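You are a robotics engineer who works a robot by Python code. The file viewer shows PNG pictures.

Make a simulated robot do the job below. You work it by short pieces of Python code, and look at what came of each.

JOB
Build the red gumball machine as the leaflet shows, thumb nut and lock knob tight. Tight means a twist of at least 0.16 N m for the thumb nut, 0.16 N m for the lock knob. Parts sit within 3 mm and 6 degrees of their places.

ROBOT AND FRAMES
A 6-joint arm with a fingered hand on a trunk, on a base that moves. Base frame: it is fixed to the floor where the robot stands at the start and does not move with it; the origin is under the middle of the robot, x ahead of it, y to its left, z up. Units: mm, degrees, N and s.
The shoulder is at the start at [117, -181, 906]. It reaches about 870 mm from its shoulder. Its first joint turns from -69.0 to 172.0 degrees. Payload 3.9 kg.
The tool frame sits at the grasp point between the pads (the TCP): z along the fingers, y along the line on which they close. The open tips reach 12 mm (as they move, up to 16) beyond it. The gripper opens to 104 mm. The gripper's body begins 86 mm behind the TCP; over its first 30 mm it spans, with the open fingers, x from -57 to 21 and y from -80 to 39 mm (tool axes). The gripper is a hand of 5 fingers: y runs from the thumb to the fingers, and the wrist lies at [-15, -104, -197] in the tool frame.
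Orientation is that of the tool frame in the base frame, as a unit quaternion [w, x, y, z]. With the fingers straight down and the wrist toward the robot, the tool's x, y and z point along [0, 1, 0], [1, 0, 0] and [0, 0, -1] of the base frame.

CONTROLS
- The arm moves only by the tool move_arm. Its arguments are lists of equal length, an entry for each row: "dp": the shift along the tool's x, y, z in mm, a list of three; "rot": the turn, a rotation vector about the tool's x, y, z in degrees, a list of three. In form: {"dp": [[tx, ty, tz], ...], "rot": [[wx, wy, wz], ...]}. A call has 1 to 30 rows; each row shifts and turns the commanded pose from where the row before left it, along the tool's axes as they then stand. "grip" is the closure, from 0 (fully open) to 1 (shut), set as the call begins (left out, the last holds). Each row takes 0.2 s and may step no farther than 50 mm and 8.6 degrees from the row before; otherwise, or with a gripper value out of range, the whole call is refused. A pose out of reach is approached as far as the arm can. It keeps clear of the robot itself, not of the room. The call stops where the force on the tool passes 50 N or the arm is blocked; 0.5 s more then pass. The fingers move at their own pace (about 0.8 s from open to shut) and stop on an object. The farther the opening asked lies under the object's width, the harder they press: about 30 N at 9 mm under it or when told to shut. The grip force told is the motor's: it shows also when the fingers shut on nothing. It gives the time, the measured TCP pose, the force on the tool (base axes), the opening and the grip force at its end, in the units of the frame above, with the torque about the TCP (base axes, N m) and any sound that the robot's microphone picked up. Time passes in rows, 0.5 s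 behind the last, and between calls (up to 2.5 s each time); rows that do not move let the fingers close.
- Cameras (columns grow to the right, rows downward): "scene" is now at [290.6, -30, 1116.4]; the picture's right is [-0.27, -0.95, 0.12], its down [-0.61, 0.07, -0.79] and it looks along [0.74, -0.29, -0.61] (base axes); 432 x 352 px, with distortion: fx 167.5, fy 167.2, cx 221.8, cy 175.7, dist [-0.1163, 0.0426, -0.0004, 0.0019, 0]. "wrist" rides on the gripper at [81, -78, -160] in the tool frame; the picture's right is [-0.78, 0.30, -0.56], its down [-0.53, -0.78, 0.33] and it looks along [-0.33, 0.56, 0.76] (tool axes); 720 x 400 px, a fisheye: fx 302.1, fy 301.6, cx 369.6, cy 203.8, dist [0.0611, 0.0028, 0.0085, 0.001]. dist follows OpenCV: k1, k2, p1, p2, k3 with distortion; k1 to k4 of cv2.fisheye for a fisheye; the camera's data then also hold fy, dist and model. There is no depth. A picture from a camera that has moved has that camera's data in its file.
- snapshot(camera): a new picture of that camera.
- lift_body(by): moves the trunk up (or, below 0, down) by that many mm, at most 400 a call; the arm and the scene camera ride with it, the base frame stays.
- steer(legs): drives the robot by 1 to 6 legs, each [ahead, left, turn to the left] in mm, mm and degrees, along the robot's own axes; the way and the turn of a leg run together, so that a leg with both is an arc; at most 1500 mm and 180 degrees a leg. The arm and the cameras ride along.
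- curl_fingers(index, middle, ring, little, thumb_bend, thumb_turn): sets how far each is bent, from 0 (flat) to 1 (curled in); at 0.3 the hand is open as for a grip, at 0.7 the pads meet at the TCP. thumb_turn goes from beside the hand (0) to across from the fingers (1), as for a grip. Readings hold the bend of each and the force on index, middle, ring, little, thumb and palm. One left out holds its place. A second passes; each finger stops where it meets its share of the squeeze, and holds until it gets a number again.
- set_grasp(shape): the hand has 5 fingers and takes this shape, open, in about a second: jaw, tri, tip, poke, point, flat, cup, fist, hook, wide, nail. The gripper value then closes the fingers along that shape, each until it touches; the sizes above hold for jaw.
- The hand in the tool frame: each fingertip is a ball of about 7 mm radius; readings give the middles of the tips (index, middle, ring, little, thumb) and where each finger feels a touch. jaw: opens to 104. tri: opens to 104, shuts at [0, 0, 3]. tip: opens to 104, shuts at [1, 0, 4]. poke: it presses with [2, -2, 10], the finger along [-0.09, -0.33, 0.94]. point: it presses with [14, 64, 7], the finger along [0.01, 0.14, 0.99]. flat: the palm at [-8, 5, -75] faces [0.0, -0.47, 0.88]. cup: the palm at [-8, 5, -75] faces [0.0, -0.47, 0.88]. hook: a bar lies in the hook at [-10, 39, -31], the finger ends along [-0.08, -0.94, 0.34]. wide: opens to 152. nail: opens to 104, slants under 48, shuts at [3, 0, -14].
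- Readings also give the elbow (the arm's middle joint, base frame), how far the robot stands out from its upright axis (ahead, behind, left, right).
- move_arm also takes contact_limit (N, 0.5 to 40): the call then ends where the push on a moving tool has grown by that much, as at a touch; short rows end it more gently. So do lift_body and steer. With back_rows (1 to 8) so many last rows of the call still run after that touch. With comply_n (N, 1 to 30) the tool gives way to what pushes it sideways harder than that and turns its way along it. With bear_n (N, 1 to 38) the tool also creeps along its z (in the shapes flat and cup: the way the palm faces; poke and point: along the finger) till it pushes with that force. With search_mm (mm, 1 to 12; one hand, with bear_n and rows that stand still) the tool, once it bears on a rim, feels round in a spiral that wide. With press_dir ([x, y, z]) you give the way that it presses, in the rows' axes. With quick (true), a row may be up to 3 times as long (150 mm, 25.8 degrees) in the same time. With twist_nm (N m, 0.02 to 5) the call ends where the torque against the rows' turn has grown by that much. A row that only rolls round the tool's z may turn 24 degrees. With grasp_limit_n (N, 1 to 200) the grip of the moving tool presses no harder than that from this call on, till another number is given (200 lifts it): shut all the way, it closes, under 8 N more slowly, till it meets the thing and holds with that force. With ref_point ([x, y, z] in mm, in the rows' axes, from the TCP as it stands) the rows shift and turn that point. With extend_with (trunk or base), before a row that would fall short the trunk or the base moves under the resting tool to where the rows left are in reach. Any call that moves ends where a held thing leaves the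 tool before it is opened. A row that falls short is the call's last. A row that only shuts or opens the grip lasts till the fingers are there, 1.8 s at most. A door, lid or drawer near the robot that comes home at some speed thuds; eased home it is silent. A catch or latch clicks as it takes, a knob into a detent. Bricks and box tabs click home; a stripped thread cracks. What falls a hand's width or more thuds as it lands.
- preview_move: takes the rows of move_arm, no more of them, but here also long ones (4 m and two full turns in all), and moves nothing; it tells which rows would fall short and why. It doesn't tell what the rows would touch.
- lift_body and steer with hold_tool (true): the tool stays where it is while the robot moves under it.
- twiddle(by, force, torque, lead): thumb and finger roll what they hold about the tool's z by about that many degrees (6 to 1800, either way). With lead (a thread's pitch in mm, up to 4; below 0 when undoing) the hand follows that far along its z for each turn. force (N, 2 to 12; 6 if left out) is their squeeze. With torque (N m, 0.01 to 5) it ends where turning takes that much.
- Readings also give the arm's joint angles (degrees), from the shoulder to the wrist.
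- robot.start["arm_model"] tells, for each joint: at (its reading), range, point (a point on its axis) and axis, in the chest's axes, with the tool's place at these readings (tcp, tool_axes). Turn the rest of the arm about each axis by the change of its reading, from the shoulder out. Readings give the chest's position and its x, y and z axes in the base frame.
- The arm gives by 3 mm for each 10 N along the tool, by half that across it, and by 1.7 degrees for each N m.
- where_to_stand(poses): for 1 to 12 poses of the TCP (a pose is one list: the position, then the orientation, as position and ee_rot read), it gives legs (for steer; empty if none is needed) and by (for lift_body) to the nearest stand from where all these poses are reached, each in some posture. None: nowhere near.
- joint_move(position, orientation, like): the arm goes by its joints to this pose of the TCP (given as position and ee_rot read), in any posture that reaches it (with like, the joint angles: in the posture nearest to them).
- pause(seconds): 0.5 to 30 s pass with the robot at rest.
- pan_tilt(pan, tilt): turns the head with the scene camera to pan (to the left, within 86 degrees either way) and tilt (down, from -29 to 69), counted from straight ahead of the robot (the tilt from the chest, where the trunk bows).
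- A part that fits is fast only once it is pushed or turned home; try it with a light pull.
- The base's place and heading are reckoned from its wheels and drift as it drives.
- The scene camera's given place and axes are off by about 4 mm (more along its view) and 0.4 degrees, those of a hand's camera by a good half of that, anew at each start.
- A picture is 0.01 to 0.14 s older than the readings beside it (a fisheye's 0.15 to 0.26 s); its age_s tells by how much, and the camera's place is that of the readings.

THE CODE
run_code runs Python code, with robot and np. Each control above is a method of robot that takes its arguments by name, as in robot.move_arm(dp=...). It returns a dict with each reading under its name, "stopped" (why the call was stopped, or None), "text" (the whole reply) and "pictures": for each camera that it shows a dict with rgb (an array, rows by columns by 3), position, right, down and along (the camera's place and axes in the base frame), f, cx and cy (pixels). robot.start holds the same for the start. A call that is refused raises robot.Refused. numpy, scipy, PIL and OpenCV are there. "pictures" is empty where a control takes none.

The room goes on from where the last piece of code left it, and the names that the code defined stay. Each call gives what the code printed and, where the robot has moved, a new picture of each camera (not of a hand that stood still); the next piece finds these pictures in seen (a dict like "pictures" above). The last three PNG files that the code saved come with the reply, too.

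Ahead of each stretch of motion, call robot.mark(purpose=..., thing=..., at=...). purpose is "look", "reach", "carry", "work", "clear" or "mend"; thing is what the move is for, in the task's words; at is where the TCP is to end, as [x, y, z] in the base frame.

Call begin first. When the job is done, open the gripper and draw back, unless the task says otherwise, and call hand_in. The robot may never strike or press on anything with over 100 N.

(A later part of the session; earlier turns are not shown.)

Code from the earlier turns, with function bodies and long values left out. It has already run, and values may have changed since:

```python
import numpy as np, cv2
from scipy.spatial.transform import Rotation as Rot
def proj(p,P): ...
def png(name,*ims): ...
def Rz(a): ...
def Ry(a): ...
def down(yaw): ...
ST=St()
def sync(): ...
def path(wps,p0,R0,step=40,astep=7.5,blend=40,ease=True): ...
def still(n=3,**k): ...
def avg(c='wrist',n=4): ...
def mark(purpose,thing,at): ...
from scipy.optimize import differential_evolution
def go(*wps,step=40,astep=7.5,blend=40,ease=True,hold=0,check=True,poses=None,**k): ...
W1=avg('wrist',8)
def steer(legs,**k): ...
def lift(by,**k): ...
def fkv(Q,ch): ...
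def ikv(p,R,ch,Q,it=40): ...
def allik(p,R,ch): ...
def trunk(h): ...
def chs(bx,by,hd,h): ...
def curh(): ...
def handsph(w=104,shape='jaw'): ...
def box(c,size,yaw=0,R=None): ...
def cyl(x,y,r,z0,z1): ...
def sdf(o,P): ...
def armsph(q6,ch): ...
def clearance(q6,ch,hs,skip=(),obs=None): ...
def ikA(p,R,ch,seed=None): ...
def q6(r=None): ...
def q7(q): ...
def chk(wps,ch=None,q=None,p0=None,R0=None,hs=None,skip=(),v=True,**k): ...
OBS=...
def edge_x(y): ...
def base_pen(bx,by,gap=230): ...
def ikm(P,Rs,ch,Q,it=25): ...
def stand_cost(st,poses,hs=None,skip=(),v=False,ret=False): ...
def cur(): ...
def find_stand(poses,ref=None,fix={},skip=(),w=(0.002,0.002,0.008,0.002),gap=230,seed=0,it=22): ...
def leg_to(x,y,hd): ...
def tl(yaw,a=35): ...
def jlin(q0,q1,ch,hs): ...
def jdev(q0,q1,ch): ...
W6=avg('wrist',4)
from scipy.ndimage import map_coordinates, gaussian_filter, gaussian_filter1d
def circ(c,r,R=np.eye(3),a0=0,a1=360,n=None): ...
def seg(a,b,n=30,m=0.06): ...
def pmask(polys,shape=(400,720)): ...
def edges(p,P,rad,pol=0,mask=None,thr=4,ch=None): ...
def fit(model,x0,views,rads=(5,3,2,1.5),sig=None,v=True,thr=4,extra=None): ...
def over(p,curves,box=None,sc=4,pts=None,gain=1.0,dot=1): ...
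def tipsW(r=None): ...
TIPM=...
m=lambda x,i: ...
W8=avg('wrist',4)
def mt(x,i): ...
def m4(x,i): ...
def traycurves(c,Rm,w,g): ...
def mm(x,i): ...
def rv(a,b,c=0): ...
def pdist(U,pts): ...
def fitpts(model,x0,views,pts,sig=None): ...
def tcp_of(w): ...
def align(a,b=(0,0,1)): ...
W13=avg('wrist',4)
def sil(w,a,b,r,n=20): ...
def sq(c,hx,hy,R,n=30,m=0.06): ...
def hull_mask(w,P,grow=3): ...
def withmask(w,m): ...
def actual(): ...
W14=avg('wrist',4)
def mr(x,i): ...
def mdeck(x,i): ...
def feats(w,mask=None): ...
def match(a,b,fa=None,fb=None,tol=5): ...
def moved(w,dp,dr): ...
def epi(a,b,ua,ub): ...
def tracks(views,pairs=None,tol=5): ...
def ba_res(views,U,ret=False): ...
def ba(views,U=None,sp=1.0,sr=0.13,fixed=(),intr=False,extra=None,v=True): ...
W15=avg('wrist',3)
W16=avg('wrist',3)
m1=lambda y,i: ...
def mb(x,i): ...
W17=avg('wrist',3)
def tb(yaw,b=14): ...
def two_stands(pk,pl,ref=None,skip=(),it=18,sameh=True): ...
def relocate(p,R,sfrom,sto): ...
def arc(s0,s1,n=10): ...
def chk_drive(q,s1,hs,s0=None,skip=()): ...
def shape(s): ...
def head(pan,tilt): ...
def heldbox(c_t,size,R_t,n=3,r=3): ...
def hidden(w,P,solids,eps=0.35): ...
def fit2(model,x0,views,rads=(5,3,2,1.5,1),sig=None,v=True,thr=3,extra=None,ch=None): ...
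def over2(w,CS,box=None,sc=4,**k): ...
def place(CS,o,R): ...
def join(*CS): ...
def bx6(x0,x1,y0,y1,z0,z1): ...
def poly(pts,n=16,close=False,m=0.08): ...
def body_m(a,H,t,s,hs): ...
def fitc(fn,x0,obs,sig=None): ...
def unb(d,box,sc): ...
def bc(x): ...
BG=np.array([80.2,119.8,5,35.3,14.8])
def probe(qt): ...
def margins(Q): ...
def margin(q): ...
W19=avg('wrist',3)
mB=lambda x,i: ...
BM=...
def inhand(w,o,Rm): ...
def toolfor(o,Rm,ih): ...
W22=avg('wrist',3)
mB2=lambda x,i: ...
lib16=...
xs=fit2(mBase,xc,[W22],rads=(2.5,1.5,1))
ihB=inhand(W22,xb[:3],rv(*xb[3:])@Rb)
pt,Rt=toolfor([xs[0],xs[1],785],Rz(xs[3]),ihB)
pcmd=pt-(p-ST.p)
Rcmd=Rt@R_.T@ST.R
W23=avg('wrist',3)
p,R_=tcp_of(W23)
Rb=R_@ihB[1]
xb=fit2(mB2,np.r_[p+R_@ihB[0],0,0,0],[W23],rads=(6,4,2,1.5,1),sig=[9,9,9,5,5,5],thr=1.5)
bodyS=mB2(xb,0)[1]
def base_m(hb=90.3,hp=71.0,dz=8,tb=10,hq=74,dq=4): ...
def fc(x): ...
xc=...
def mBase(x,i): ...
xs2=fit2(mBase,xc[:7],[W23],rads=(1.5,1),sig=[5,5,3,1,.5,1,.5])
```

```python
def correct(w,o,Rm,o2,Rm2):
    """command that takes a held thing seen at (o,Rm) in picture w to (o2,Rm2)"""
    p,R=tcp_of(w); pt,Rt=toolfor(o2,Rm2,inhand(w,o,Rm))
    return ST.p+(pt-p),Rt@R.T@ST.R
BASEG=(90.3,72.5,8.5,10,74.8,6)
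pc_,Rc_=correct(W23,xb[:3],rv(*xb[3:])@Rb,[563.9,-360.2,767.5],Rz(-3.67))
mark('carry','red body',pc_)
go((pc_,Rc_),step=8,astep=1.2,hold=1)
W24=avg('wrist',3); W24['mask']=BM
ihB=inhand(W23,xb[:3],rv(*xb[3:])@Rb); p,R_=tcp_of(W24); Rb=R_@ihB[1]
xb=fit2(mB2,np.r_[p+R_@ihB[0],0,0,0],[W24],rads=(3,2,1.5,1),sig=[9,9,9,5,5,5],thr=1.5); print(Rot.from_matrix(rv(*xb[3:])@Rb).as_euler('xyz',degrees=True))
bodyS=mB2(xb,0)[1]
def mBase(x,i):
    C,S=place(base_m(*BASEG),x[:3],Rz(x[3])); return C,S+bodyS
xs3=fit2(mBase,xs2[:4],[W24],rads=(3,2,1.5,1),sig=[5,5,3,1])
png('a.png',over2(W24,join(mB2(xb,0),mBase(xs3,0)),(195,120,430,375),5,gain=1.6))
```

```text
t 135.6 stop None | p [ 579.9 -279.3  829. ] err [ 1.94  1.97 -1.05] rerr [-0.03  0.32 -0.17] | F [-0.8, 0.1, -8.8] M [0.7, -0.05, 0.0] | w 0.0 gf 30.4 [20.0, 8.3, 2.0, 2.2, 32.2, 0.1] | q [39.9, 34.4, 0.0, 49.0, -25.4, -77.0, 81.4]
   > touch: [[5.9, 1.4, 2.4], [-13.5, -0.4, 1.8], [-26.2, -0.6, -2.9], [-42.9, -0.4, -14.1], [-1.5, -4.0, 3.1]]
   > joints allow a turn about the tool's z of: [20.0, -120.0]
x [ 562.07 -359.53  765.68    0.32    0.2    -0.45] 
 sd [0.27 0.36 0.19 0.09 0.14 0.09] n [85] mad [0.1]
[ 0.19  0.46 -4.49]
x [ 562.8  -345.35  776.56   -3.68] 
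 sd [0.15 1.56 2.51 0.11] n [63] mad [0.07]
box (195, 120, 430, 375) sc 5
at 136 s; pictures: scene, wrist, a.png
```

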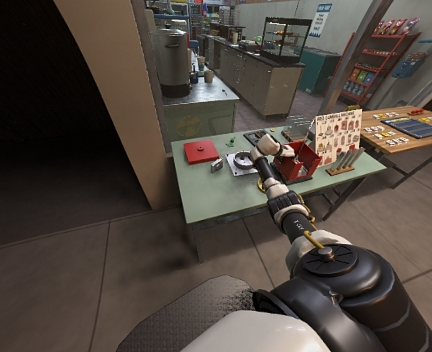

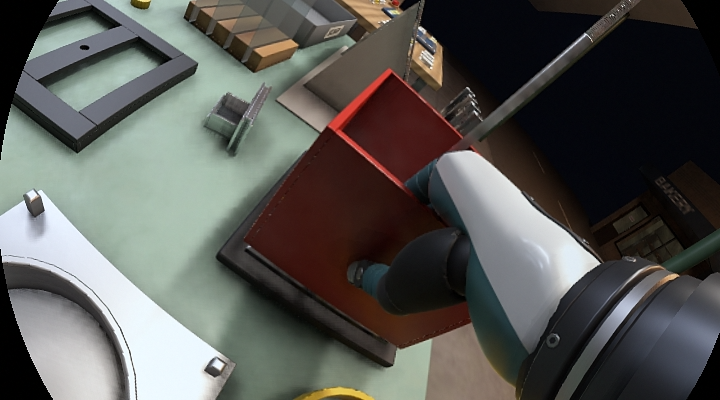

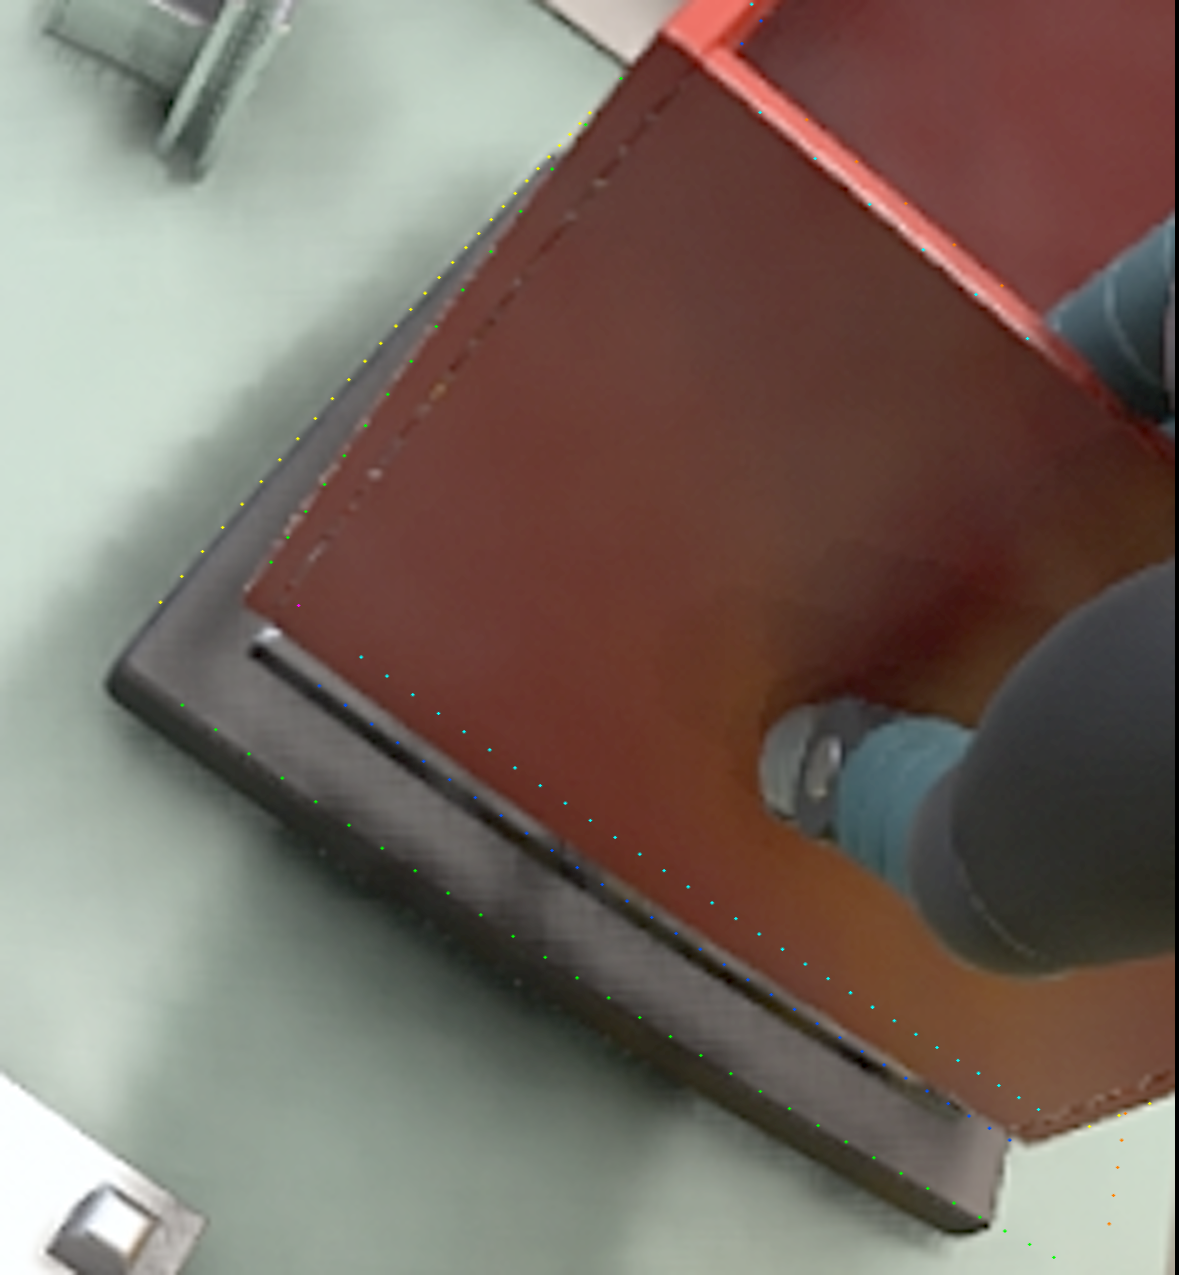

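```python
xc=fitc(lambda x:fc(np.r_[x,72.5,8.5,74.8,6]),xs2[:4],[(W24,unb({'A':(106,678),'C':(991,1225),'a3':(248,655)},(195,120),5))],sig=[9,9,1,3])
xs3=fit2(mBase,xc,[W24],rads=(1.5,1),sig=[2,2,.3,1])
png('a.png',over2(W24,join(mB2(xb,0),mBase(xs3,0)),(195,120,430,375),4,gain=1.6))
```

```text
corners x [ 565.2  -360.08  748.78   -2.73] res 1.7
x [ 564.05 -360.24  748.74   -3.64] 
 sd [0.12 0.26 0.36 0.11] n [55] mad [0.05]
box (195, 120, 430, 375) sc 4
at 136 s; pictures: a.png
```

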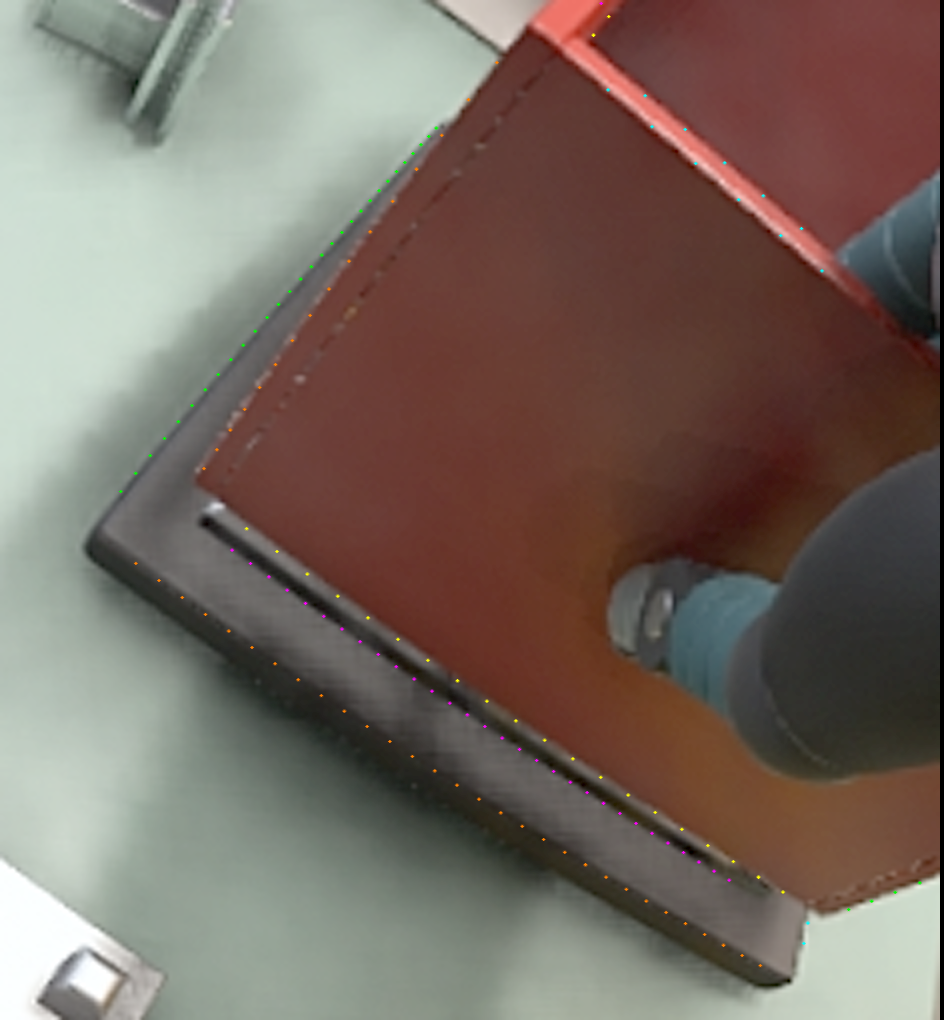

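```python
pc_,Rc_=correct(W24,xb[:3],rv(*xb[3:])@Rb,[564.0,-360.0,760.5],Rz(-3.64))
mark('carry','red body',pc_-[0,0,13])
poses=path([(pc_,Rc_)],ST.p,ST.R,step=3,astep=.5,ease=False)+path([(pc_-[0,0,17],Rc_)],pc_,Rc_,step=1.5,ease=False)
r=go(poses=poses,contact_limit=7)
W25=avg('wrist',3); W25['mask']=BM
p,R_=tcp_of(W25); ihB=inhand(W24,xb[:3],rv(*xb[3:])@Rb); Rb=R_@ihB[1]
xb=fit2(mB2,np.r_[p+R_@ihB[0],0,0,0],[W25],rads=(3,2,1.5,1),sig=[9,9,9,5,5,5],thr=1.5); print(Rot.from_matrix(rv(*xb[3:])@Rb).as_euler('xyz',degrees=True))
bodyS=mB2(xb,0)[1]
xs4=fit2(mBase,xs3,[W25],rads=(3,2,1.5,1),sig=[3,3,1,1])
png('a.png',over2(W25,join(mB2(xb,0),mBase(xs4,0)),(195,120,430,375),4,gain=1.6))
```

```text
t 138.6 stop stopped in row 12: the force on the tool changed by as much as was asked; the commanded pose now lies on the row's line, as far along as the tool got | p [ 579.8 -278.4  815.1] err [1.56 2.86 7.4 ] rerr [0.42 0.25 0.1 ] | F [-0.9, -0.1, -5.4] M [0.69, 0.0, 0.0] | w 0.0 gf 30.1 [20.7, 8.4, 2.0, 1.6, 32.7, 0.0] | q [38.6, 34.2, 0.0, 48.5, -25.2, -74.8, 82.4]
   > touch: [[5.5, 2.1, 3.3], [-13.1, -0.7, 2.1], [-25.6, -1.0, -2.3], [-43.0, -1.4, -14.1], [-1.0, -4.2, 4.0]]
   > joints allow a turn about the tool's z of: [20.0, -120.0]
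   > stopped in row 12: the force on the tool changed by as much as was asked; the commanded pose now lies on the row's line, as far along as the tool got
x [ 564.98 -357.28  753.29   -0.14    0.32   -0.27] 
 sd [0.3  0.29 0.25 0.1  0.15 0.1 ] n [82] mad [0.12]
[ 0.24  0.25 -3.58]
x [ 564.47 -359.84  751.82   -3.71] 
 sd [0.14 0.53 0.8  0.12] n [35] mad [0.04]
box (195, 120, 430, 375) sc 4
at 139 s; pictures: scene, wrist, a.png
```

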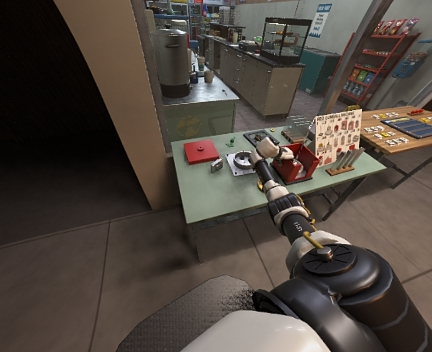

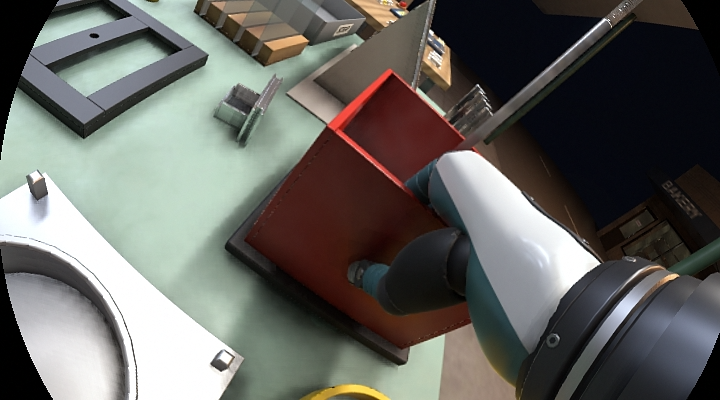

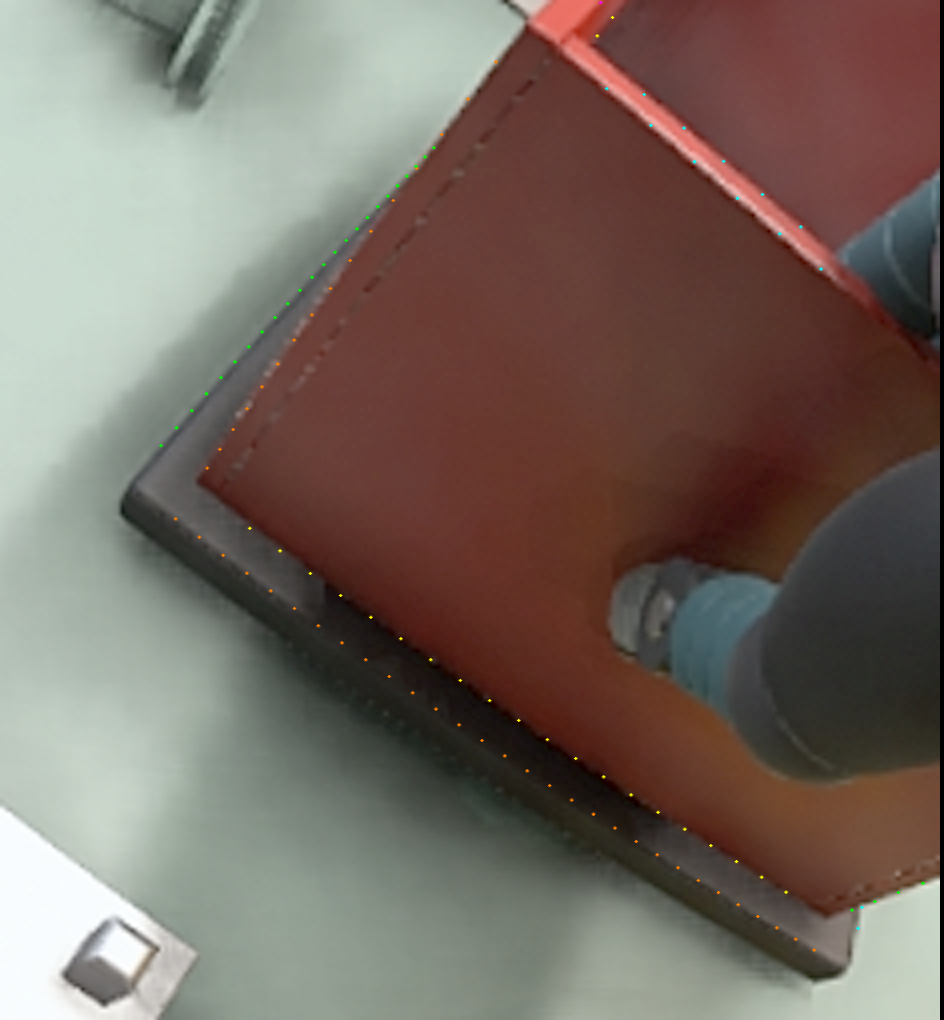

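```python
ST.R=Rc_
mark('clear','red body',ST.p+[0,0,110])
go((ST.p-[0,0,1.0],Rc_),step=1,ease=False)
still(1,grip=0.65)
go((ST.p+[0,3,30],Rc_),(ST.p+[0,10,115],Rc_),step=25,blend=15)
W26=avg('wrist',3); S26=avg('scene',3)
W26['mask']=W19['mask']
def mM(x,i): return join(place(base_m(*BASEG),x[:3],Rz(x[3])),place(body_m(*BG),x[4:7],rv(x[8],x[9])@Rz(x[7])))
xm=fit2(mM,[564.3,-360,751,-3.7,564.3,-360,751,-3.7,0,0],[W26],rads=(4,2.5,1.5,1),sig=[5,5,3,1,5,5,3,1,1,1],thr=1.5)
png('a.png',over2(W26,mM(xm,0),(170,90,430,390),4,gain=1.5))
```

```text
t 138.9 stop None | p [ 579.9 -278.6  815. ] err [ 0.1 -0.2  0.9] rerr [0.42 0.25 0.1 ] | F [-1.4, 1.1, -3.8] M [0.8, 0.02, -0.03] | w 0.0 gf 30.0 [21.1, 8.1, 1.9, 1.6, 33.6, 0.0] | q [38.7, 34.2, 0.0, 48.3, -25.2, -74.6, 82.5]
   > touch: [[6.0, 1.6, 3.5], [-12.6, -0.3, 2.3], [-26.3, -0.8, -2.1], [-42.8, -1.1, -14.1], [-2.2, -3.9, 4.8]]
   > joints allow a turn about the tool's z of: [20.0, -120.0]
t 141.9 stop None | p [ 580.2 -278.7  814.9] err [ 0.4 -0.3  0.8] rerr [ 0.2  -0.13 -0.07] | F [-0.2, -0.2, 0.2] M [-0.01, 0.0, -0.02] | w 36.5 gf 0.0 [0.1, 0.0, 0.0, 0.0, 0.0, 0.0] | q [38.6, 34.2, 0.0, 48.2, -25.3, -74.4, 82.9]
   > mean force: [-0.63, -0.21, -1.05]
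   > joints allow a turn about the tool's z of: [20.0, -120.0]
t 143.5 stop None | p [ 578.5 -270.6  927.3] err [-1.3 -2.2 -1.8] rerr [ 0.2  -0.21  0.17] | F [1.0, 0.5, 0.1] M [-0.03, 0.01, 0.04] | w 36.5 gf 0.1 [0.0, 0.0, 0.0, 0.0, 0.0, 0.0] | q [42.0, 38.1, 0.0, 63.3, -21.5, -89.1, 72.2]
   > joints allow a turn about the tool's z of: [40.0, -130.0]
x [ 563.19 -352.18  762.19   -3.86  563.42 -358.08  755.37   -3.5    -0.69    0.4 ] 
 sd [0.19 0.49 0.86 0.16 0.34 0.5  0.4  0.12 0.16 0.19] n [134] mad [0.13]
box (170, 90, 430, 390) sc 4
at 144 s; pictures: scene, wrist, a.png
```

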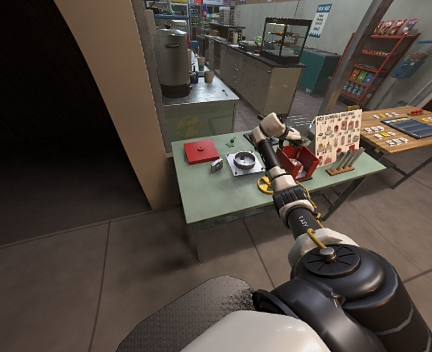

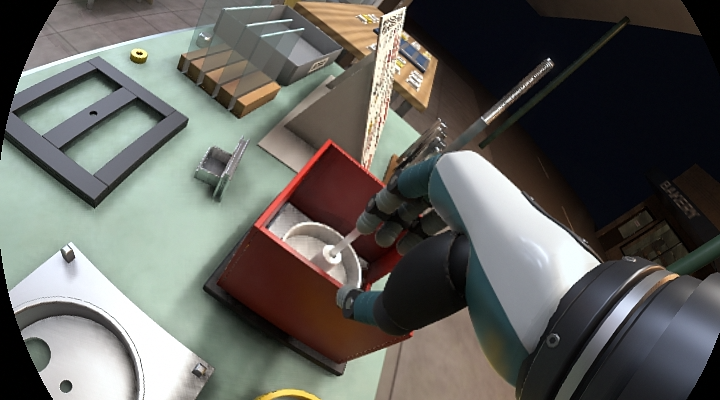

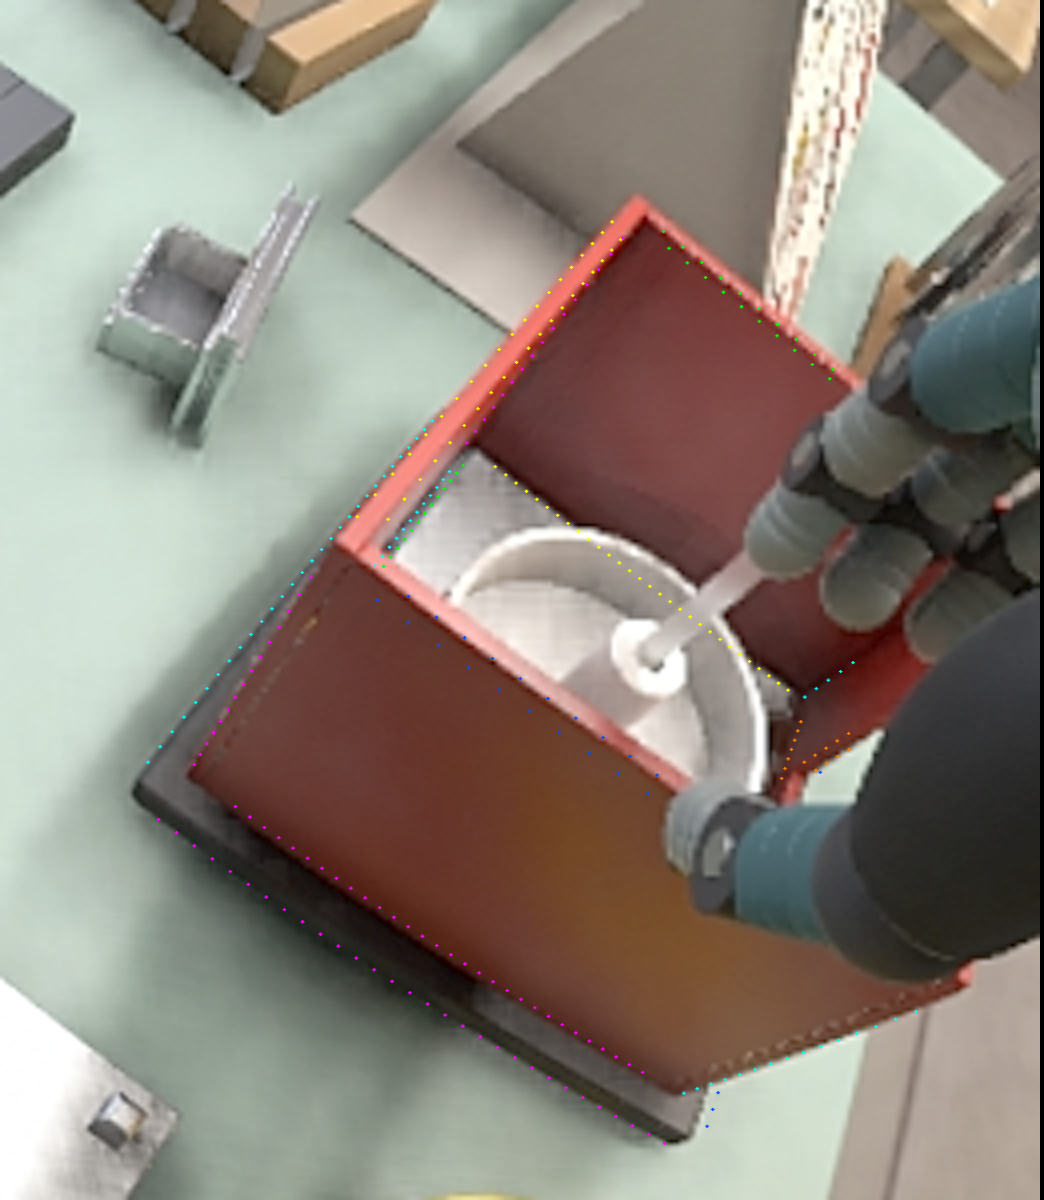

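```python
lib17=r'''
def gsearch(model,x0,views,sig,rad=14,sat=10,seed=0,v=False):
    """best match of all edges at once, within about 2 sig of x0"""
    x0=np.array(x0,float); sig=np.array(sig,float); s=np.arange(-rad,rad+.01,0.25); G=[];A=[]
    cat=lambda C:np.concatenate([c[0] if isinstance(c,tuple) else c for c in C])
    for i,p in enumerate(views):
        C,S=model(x0,i); P=cat(C); uv=proj(p,P)
        t=np.concatenate([np.gradient(proj(p,c[0] if isinstance(c,tuple) else c),axis=0) for c in C]); t/=np.linalg.norm(t,axis=1)[:,None]+1e-9; n=np.c_[t[:,1],-t[:,0]]
        H,W=p['rgb'].shape[:2]; ok=~hidden(p,P,S)&(uv[:,0]>3)&(uv[:,0]<W-4)&(uv[:,1]>3)&(uv[:,1]<H-4)
        if p.get('mask') is not None:
            ii=np.clip(uv,0,[W-1,H-1]).astype(int); ok&=p['mask'][ii[:,1],ii[:,0]]==0
        Jm=np.stack([((proj(p,cat(model(x0+np.eye(len(x0))[k]*sig[k]*0.01,i)[0]))-uv)*n).sum(1)/0.01 for k in range(len(x0))],1)[ok]
        img=255*(p['rgb']/255.)**0.8; prof=0
        for o in(-1,0,1):
            X=uv[ok][:,None]+s[None,:,None]*n[ok][:,None]+o*t[ok][:,None]
            prof=prof+np.stack([map_coordinates(img[...,c],[X[...,1],X[...,0]],order=1,mode='nearest') for c in range(3)],-1)/3
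        g=np.sqrt(((gaussian_filter1d(prof,2.0,axis=1,order=1)*4)**2).mean(-1)); g=np.log1p(g/sat*3); g=g-gaussian_filter1d(g,10,axis=1)
        G.append(g); A.append(Jm)
    G=np.concatenate(G); A=np.concatenate(A); idx=np.arange(len(G)); rs=np.random.RandomState(seed)
    def sc(Z,g): return g[idx[None],np.clip(np.round((Z@A.T+rad)*4),0,len(s)-1).astype(int)].sum(1)-0.004*len(G)*(Z**2).sum(1)
    Z=rs.randn(6000,len(x0)); Z[0]=0
    for k,(sm,st) in enumerate([(4,.4),(3,.3),(2.5,.2),(2,.12),(1.5,.08),(1,.05),(.5,.03),(.1,.015)]):
        g=gaussian_filter1d(G,sm,axis=1); f=sc(Z,g); E=Z[np.argsort(-f)[:80]]
        a=E[rs.randint(0,80,3000)]; Z=np.r_[E,a+st*0.5*rs.randn(*a.shape)*rs.rand(3000,1)+0.6*rs.rand(3000,1)*(E[rs.randint(0,80,3000)]-E[rs.randint(0,80,3000)])]
    f=sc(Z,G); x=x0+Z[f.argmax()]*sig
    if v: print('search',x,'score',(f.max()/len(G)).round(2))
    return x
def fit3(model,x0,views,sig,rad=14,thr=1.5,v=True):
    x=gsearch(model,x0,views,sig,rad); x=gsearch(model,x,views,np.array(sig)*0.3,6)
    return fit2(model,x,views,rads=(1.5,1),sig=sig,thr=thr,v=v)
'''
open('lib17.py','w').write(lib17); exec(lib17)
def mM(x,i): return join(place(base_m(*BASEG),x[:3],Rz(x[3])),place(body_m(*BG),x[:3]+x[4:7],rv(x[8],x[9])@Rz(x[3]+x[7])))
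xm=fit3(mM,[564.3,-360,751,-3.7,0,0,0,0,0,0],[W26],sig=[3,3,3,.5,1,1,1.5,.3,.4,.4])
png('a.png',over2(W26,mM(xm,0),(170,90,430,390),4,gain=1.5))
```

```text
x [ 563.45 -360.18  755.96   -3.56    0.3     2.81    3.19    0.01    0.12    0.13] 
 sd [0.17 0.49 0.85 0.15 0.29 0.59 0.91 0.17 0.11 0.14] n [157] mad [0.13]
box (170, 90, 430, 390) sc 4
at 144 s; pictures: a.png
```

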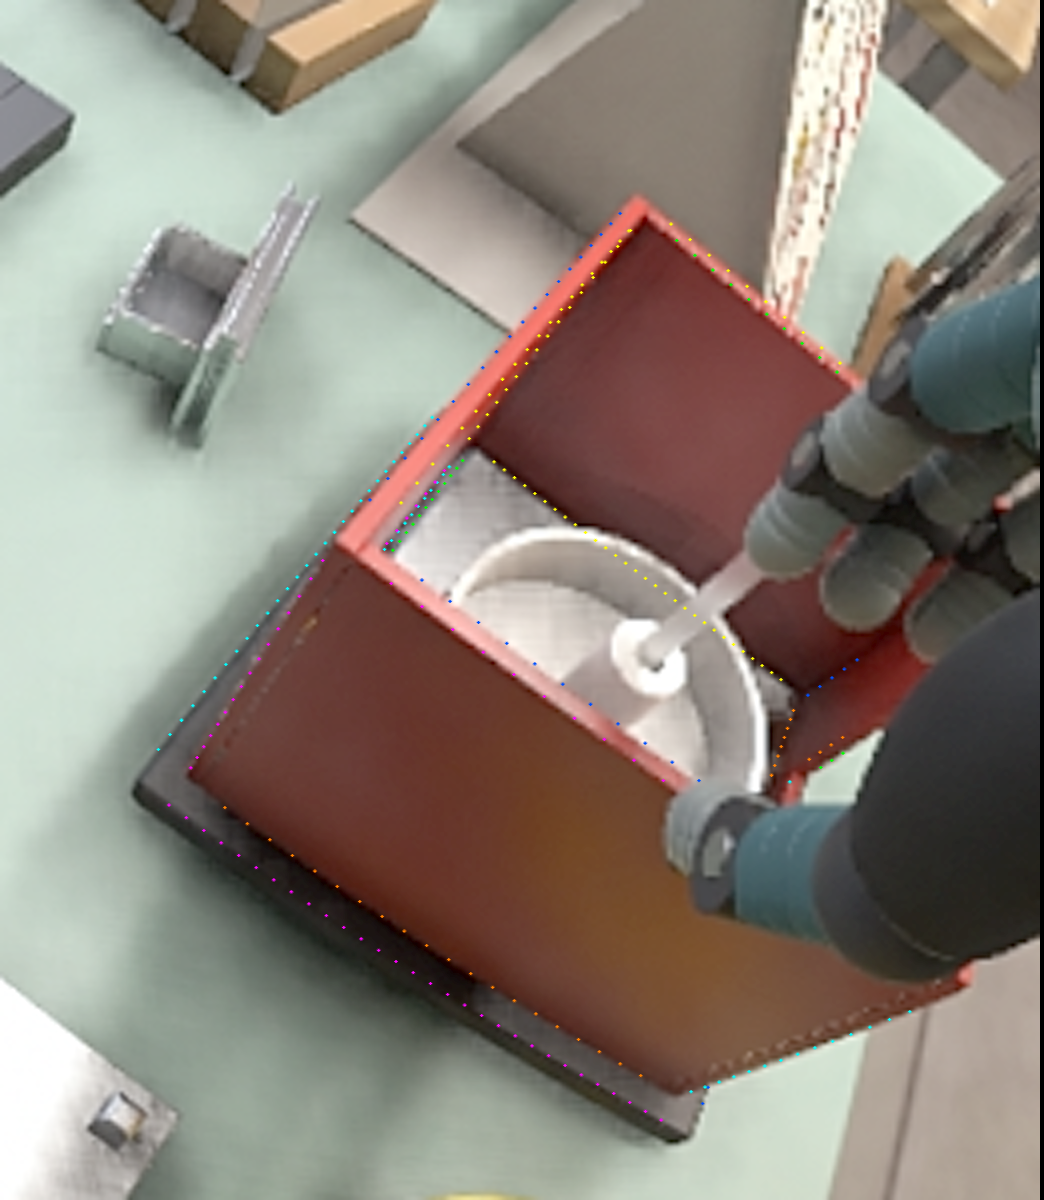

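```python
cp=np.array([735,-420,765.])
ims=[]
for w in(W23,W25,W26,W17,W16,W1):
    u=proj(w,cp)[0].astype(int); b=(max(0,u[0]-48),max(0,u[1]-48),u[0]+48,u[1]+48); ims.append(over(w,[],b,6,gain=1.2))
png('a.png',*ims[:3]); png('b.png',*ims[3:])
cq=np.array([735,40,765.]); ims=[]
for w in(W6,W8,W13,W15,W14):
    u=proj(w,cq)[0].astype(int); b=(max(0,u[0]-48),max(0,u[1]-40),u[0]+48,min(400,u[1]+40)); ims.append(over(w,[],b,6,gain=1.2))
png('c.png',ims[0],ims[1],ims[3])
```

```text
box (np.int64(176), np.int64(63), np.int64(272), np.int64(159)) sc 6
box (np.int64(201), np.int64(49), np.int64(297), np.int64(145)) sc 6
box (np.int64(171), np.int64(114), np.int64(267), np.int64(210)) sc 6
box (np.int64(246), np.int64(118), np.int64(342), np.int64(214)) sc 6
box (np.int64(283), np.int64(76), np.int64(379), np.int64(172)) sc 6
box (np.int64(104), np.int64(10), np.int64(200), np.int64(106)) sc 6
box (np.int64(414), np.int64(335), np.int64(510), 400) sc 6
box (np.int64(448), np.int64(316), np.int64(544), np.int64(396)) sc 6
box (np.int64(63), np.int64(305), np.int64(159), np.int64(385)) sc 6
box (np.int64(44), np.int64(309), np.int64(140), np.int64(389)) sc 6
box (np.int64(87), np.int64(323), np.int64(183), 400) sc 6
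at 144 s; pictures: a.png, b.png, c.png
```

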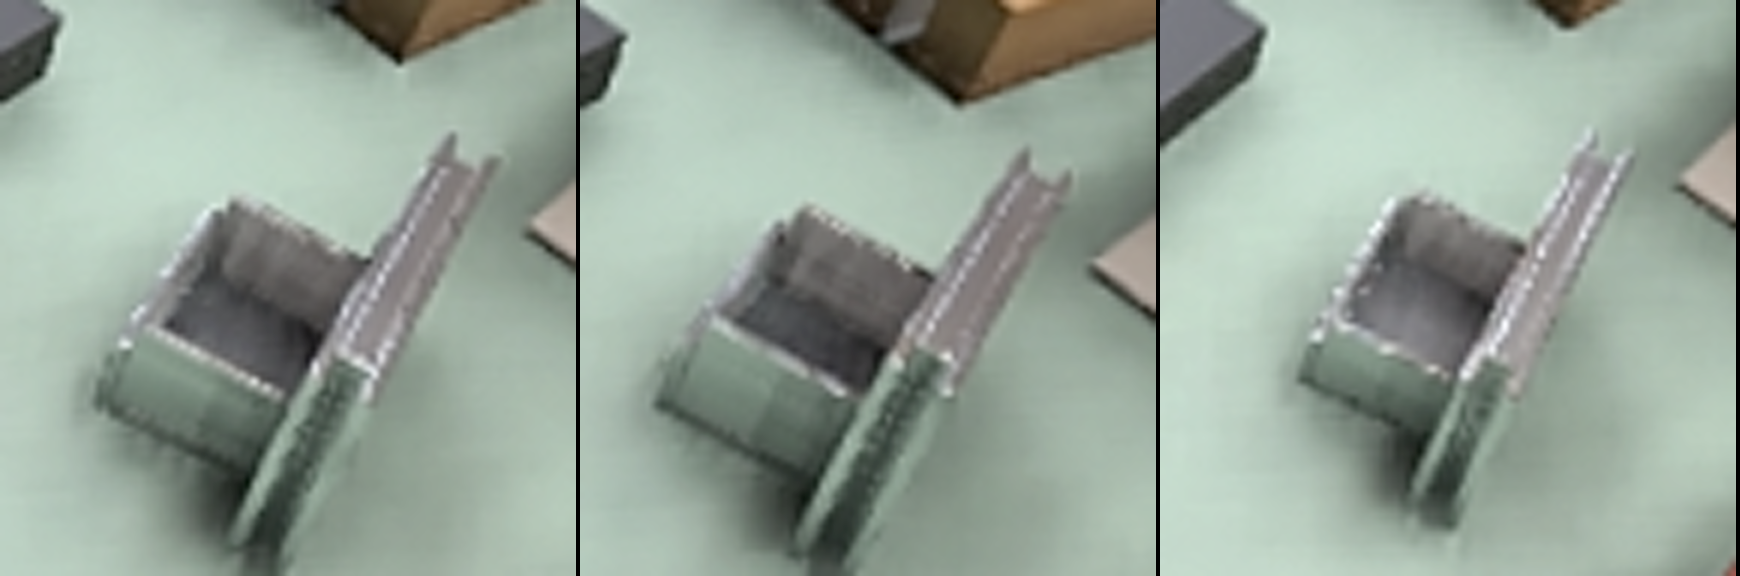

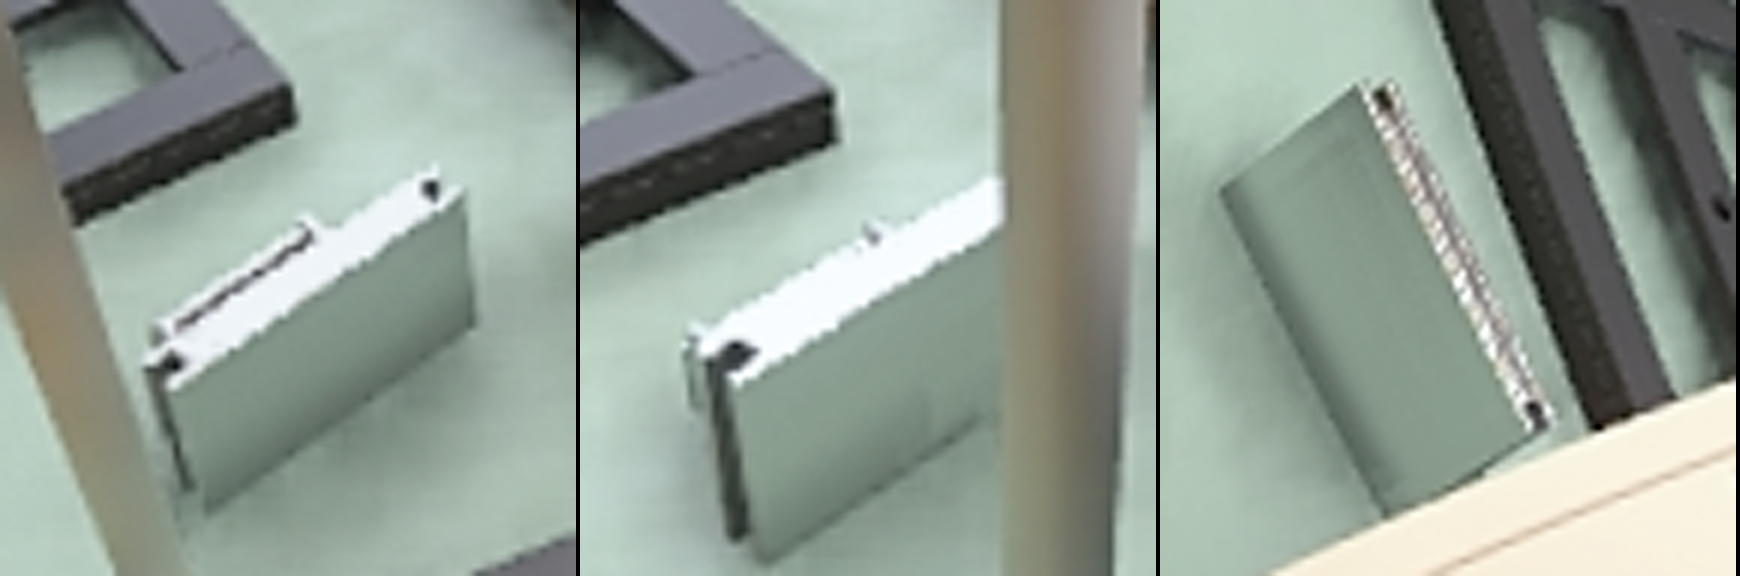

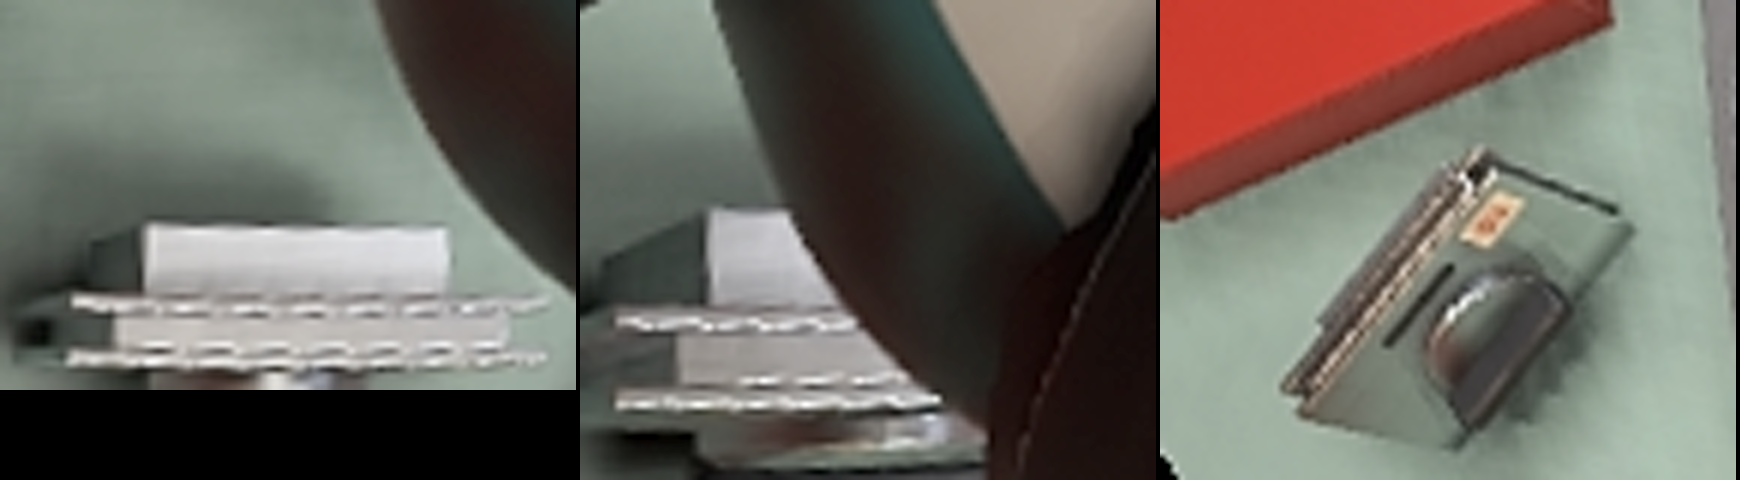

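```python
def cc(x):
    Wd,H,T,cw,cd,chh=x[4:10]   # front is -x; +y is the plate's left seen from behind
    L={'btR':(T,-Wd,H),'btL':(T,Wd,H),'bbR':(T,-Wd,0),'bbL':(T,Wd,0),'ftR':(-T,-Wd,H),'ftL':(-T,Wd,H),'fbR':(-T,-Wd,0),'cR':(-T-cd,-cw,chh),'cL':(-T-cd,cw,chh),'cbR':(-T-cd,-cw,0)}
    o={k:x[:3]+Rz(x[3])@np.array(v) for k,v in L.items()}
    o.update({k+'2':v+x[10:13] for k,v in o.items()}); return o
xk=fitc(cc,[725,-420,738,193,40,50,5.5,22,30,25,0,0,0],[(W17,unb({'btR':(168,388),'btL':(466,190),'bbR':(206,514),'bbL':(476,322),'ftR':(143,368),'ftL':(436,166)},(246,118),6)),
 (W23,unb({'ftL2':(452,130),'btL2':(500,157),'btR2':(372,402),'cL2':(232,197),'cR2':(138,322),'cbR2':(96,405),'fbR2':(232,543),'bbR2':(285,568)},(176,63),6))],sig=[20,20,.5,10,5,5,2,5,8,8,4,4,3])
OBS['body']=box([564,-358,810],[160,160,120],-3.6); OBS['chute']=box([735,-418,763],[42,80,50],13)
for a in(0,10,20,35,50):
    Rp=down(xk[3])@Ry(a); pp=np.array([xk[0],xk[1],778.])
    for st in([200,-50,-20,100],[190,0,-30,200],[190,-100,0,100],[170,50,-25,0]):
        so=[(q.round(),round(s),round(margin(q)),min((round(v[0]),k) for k,v in clearance(q,chs(*st),handsph(30),('chute','table')).items())) for q,s in allik(pp,Rp,chs(*st))]
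        if so: print(a,st,so)
```

```text
corners x [ 722.25 -420.82  738.07  194.35   41.95   43.97    5.14   23.55   32.14   19.5    -1.82   -7.51    0.89] res 1.6
at 144 s; pictures: none, as the robot has not moved
```

```python
CH=xk[4:10].copy(); MC=np.array([564.5,-357.5]); MY=-3.6
slot=np.r_[MC,0]+Rz(MY)@np.array([-77.7,0,0])
def chute_poses(px,py,yw):
    P=np.array([722,-421,776.]); A=np.array([px,py,776.]); up=np.array([0,0,1.])
    return [(P,down(-75.6)),(P+60*up,down(-75.6)),(A,down(yw)),(A+40*up,down(yw)),(A,down(yw-90)),(slot+925*up,down(MY)),(slot+801*up,down(MY))]
def f(x):
    return stand_cost(x[:4],chute_poses(*x[4:]),skip=('chute',))+base_pen(x[0],x[1])/5+0.001*np.hypot(x[4]-500,x[5]+300)+0.001*abs(x[3]-230)
r=differential_evolution(f,[(0,230),(-200,350),(-60,20),(100,400),(480,580),(-60,100),(-10,86)],maxiter=45,popsize=9,seed=0,polish=False)
print(r.x,r.fun); stand_cost(r.x[:4],chute_poses(*r.x[4:]),skip=('chute',),v=True)
```

```text
[  42.84 -112.69   16.93  337.98  569.92  -57.76   26.68] 28.100466369123406
stand [  43. -113.   17.  338.] err 13.2 sv 3 margin -22 armcl 3
[[ 78.  15.   2. -58. -32. 124.]
 [ 49.  15.  25. -28. -72.  90.]
 [ 13. -16.  82. -10. -59.  -9.]
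 [ 13. -17.  89. -11. -66. -10.]
 [ 30. -23.  43. -57. -83. 104.]
 [-22.  47. 133.  15. -76.  53.]
 [-19.  25. 114.   3. -61.  35.]]
at 144 s; pictures: none, as the robot has not moved
```

```python
def f(x):
    return stand_cost(x[:4],chute_poses(*x[4:])[2:],skip=('chute',))+base_pen(x[0],x[1])/5+0.001*np.hypot(x[4]-500,x[5]+300)+0.002*abs(x[3]-230)+0.001*np.hypot(x[0]-170,x[1]-60)
r=differential_evolution(f,[(-150,230),(-200,400),(-60,30),(100,400),(478,580),(-50,100),(10,110)],maxiter=50,popsize=9,seed=1,polish=False)
print(r.x,r.fun); stand_cost(r.x[:4],chute_poses(*r.x[4:])[2:],skip=('chute',),v=True); xr=r.x
sP=find_stand(chute_poses(*xr[4:])[:2],ref=[100,200,-10,230],skip=('chute',),it=20)
sP2=find_stand(chute_poses(*xr[4:])[:2],ref=[100,200,-10,230],fix={3:230},skip=('chute',),it=20)
```

```text
[-24.39 223.89  -2.76 232.38 557.19 -49.41  69.24] 0.5160617884896094
stand [-24. 224.  -3. 232.] err 0.0 sv 57 margin 15 armcl 99
[[  48.   14.   61.   47.  -95.  -72.]
 [  48.   14.   67.   48. -100.  -68.]
 [  29.   -2.   85.  -13.  -74.   18.]
 [  36.   52.   81.   53.  -78.   -7.]
 [  29.   45.   70.   49.  -64.  -14.]]
stand [142. 104.  -9. 213.] err 0.0 sv 58 margin 34 armcl 36
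[[ 56.  11.  41. -26. -72.  64.]
 [ 57.  11.  49. -24. -81.  59.]]
stand [161. 165.   0. 230.] err 0.0 sv 55 margin 36 armcl 37
[[ 47.  27.  43. -13. -69.  63.]
 [ 48.  29.  53. -10. -79.  59.]]
at 144 s; pictures: none, as the robot has not moved
```

```python
sP=np.array([161,165,0,230.]); sRI=np.array([-24,224,-3,230.])
hs=handsph(100,'tip'); Rp=down(-75.6)
mid=(np.array([715,-250,925.]),down(-75.6)); p,R=relocate(*mid,sP,cur()); print(p)
o=chk([(p,R)],hs=handsph(37)); chk_drive(o['q'],sP,handsph(37))
pre=np.array([722,-421,850.])
chk([(np.array([722,-380,900.]),Rp),(pre,Rp),(pre-[0,0,74],Rp)],chs(*sP),q=o['q'],p0=mid[0],R0=mid[1],hs=hs,skip=('chute',))
```

```text
[607.41   6.83 925.  ]
err 0.0 sv 70 margin 8 dq 5 q [  46.   12.   82.  -26. -107.   57.] {'rod': (44, 23), 'body': (53, 37), 'deck': (137, 21), 'wheel': (139, 37)}
drive {'body': (67, 29), 'rod': (121, 8), 'wheel': (132, 42), 'deck': (136, 25)} basepen 0
err 0.0 sv 55 margin 8 dq 7 q [ 47.  27.  43. -13. -69.  63.] {'body': (16, 5), 'table': (26, 21), 'rod': (38, 47), 'panes': (60, 19)}
at 144 s; pictures: none, as the robot has not moved
```

```python
Rp=down(-75.6)@Ry(-6)
mark('reach','chute plate',pre)
go((p,R))
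steer([leg_to(*sP[:3])])
shape('tip')
go((np.array([724,-380,895.]),Rp),(pre,Rp),blend=30,step=32,hold=1)
W27=avg('wrist',3); W27['mask']=TIPM
def chute_m(Wd,H,T,cw,cd,chh,tf=1.8,wc=34.3,tw=2):
    C=[]
    for sx in(-1,1):
        C+=poly([(sx*T,-Wd,0),(sx*T,Wd,0),(sx*T,Wd,H),(sx*T,-Wd,H)],14,True)
    C+=poly([(-T,-cw,chh),(-T-cd,-cw,chh),(-T-cd,cw,chh),(-T,cw,chh)],10)+poly([(-T,-cw,0),(-T-cd,-cw,0),(-T-cd,cw,0),(-T,cw,0)],10)
    return C,[bx6(-T,-T+tf,-Wd,Wd,0,H),bx6(T-tf,T,-Wd,Wd,0,H),bx6(-T,T,-wc,wc,0,H),bx6(-T-cd,-T,-cw,cw,0,chh)]
mC=lambda x,i: place(chute_m(*CH),x[:3],Rz(x[3]))
xk=fit3(mC,[722,-423,739,194.3],[W27],sig=[4,4,3,1.5])
png('a.png',over2(W27,mC(xk,0),(260,180,440,380),5,pts=tipsW()))
```

```text
t 145.7 stop None | p [607.5   6.6 924.4] err [ 0.09 -0.23 -0.6 ] rerr [ 0.  -0.  -0.2] | F [0.0, 0.3, -0.3] M [0.02, 0.03, -0.01] | w 36.5 gf 0.0 [0.0, 0.1, 0.1, 0.0, 0.0, 0.0] | q [45.3, 12.0, 0.0, 82.5, -26.5, -107.3, 57.1]
   > joints allow a turn about the tool's z of: [20.0, -150.0]
t 147.8 stop None | p [ 713.7 -252.8  923. ] err [0. 0. 0.] rerr [0. 0. 0.] | F [0.8, 0.0, -0.2] M [-0.01, -0.03, -0.01] | w 36.5 gf 0.0 [0.1, 0.0, 0.1, 0.0, 0.0, 0.1] | q [45.3, 12.1, 0.0, 82.7, -26.4, -107.4, 57.1]
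   base [158.7, 164.2, -0.4] chest [158.2, 160.8, 1178.1] out [586.0, 322.0, 284.0, 477.0]
t 151.3 stop None | p [ 725.2 -422.1  849.7] err [ 3.2 -1.1 -0.3] rerr [ 0.04  0.13 -0.14] | F [-0.5, -0.2, 0.4] M [0.0, -0.01, 0.01] | w 97.3 gf 0.0 [0.1, 0.0, 0.1, 0.0, 0.0, 0.1] | q [53.6, 26.1, 0.0, 46.2, -17.0, -81.7, 55.5]
   > joints allow a turn about the tool's z of: [20.0, -90.0]
x [ 723.92 -421.52  742.98  192.83] 
 sd [0.32 0.38 0.98 0.3 ] n [70] mad [0.22]
box (260, 180, 440, 380) sc 5
at 153 s; pictures: scene, wrist, a.png
```

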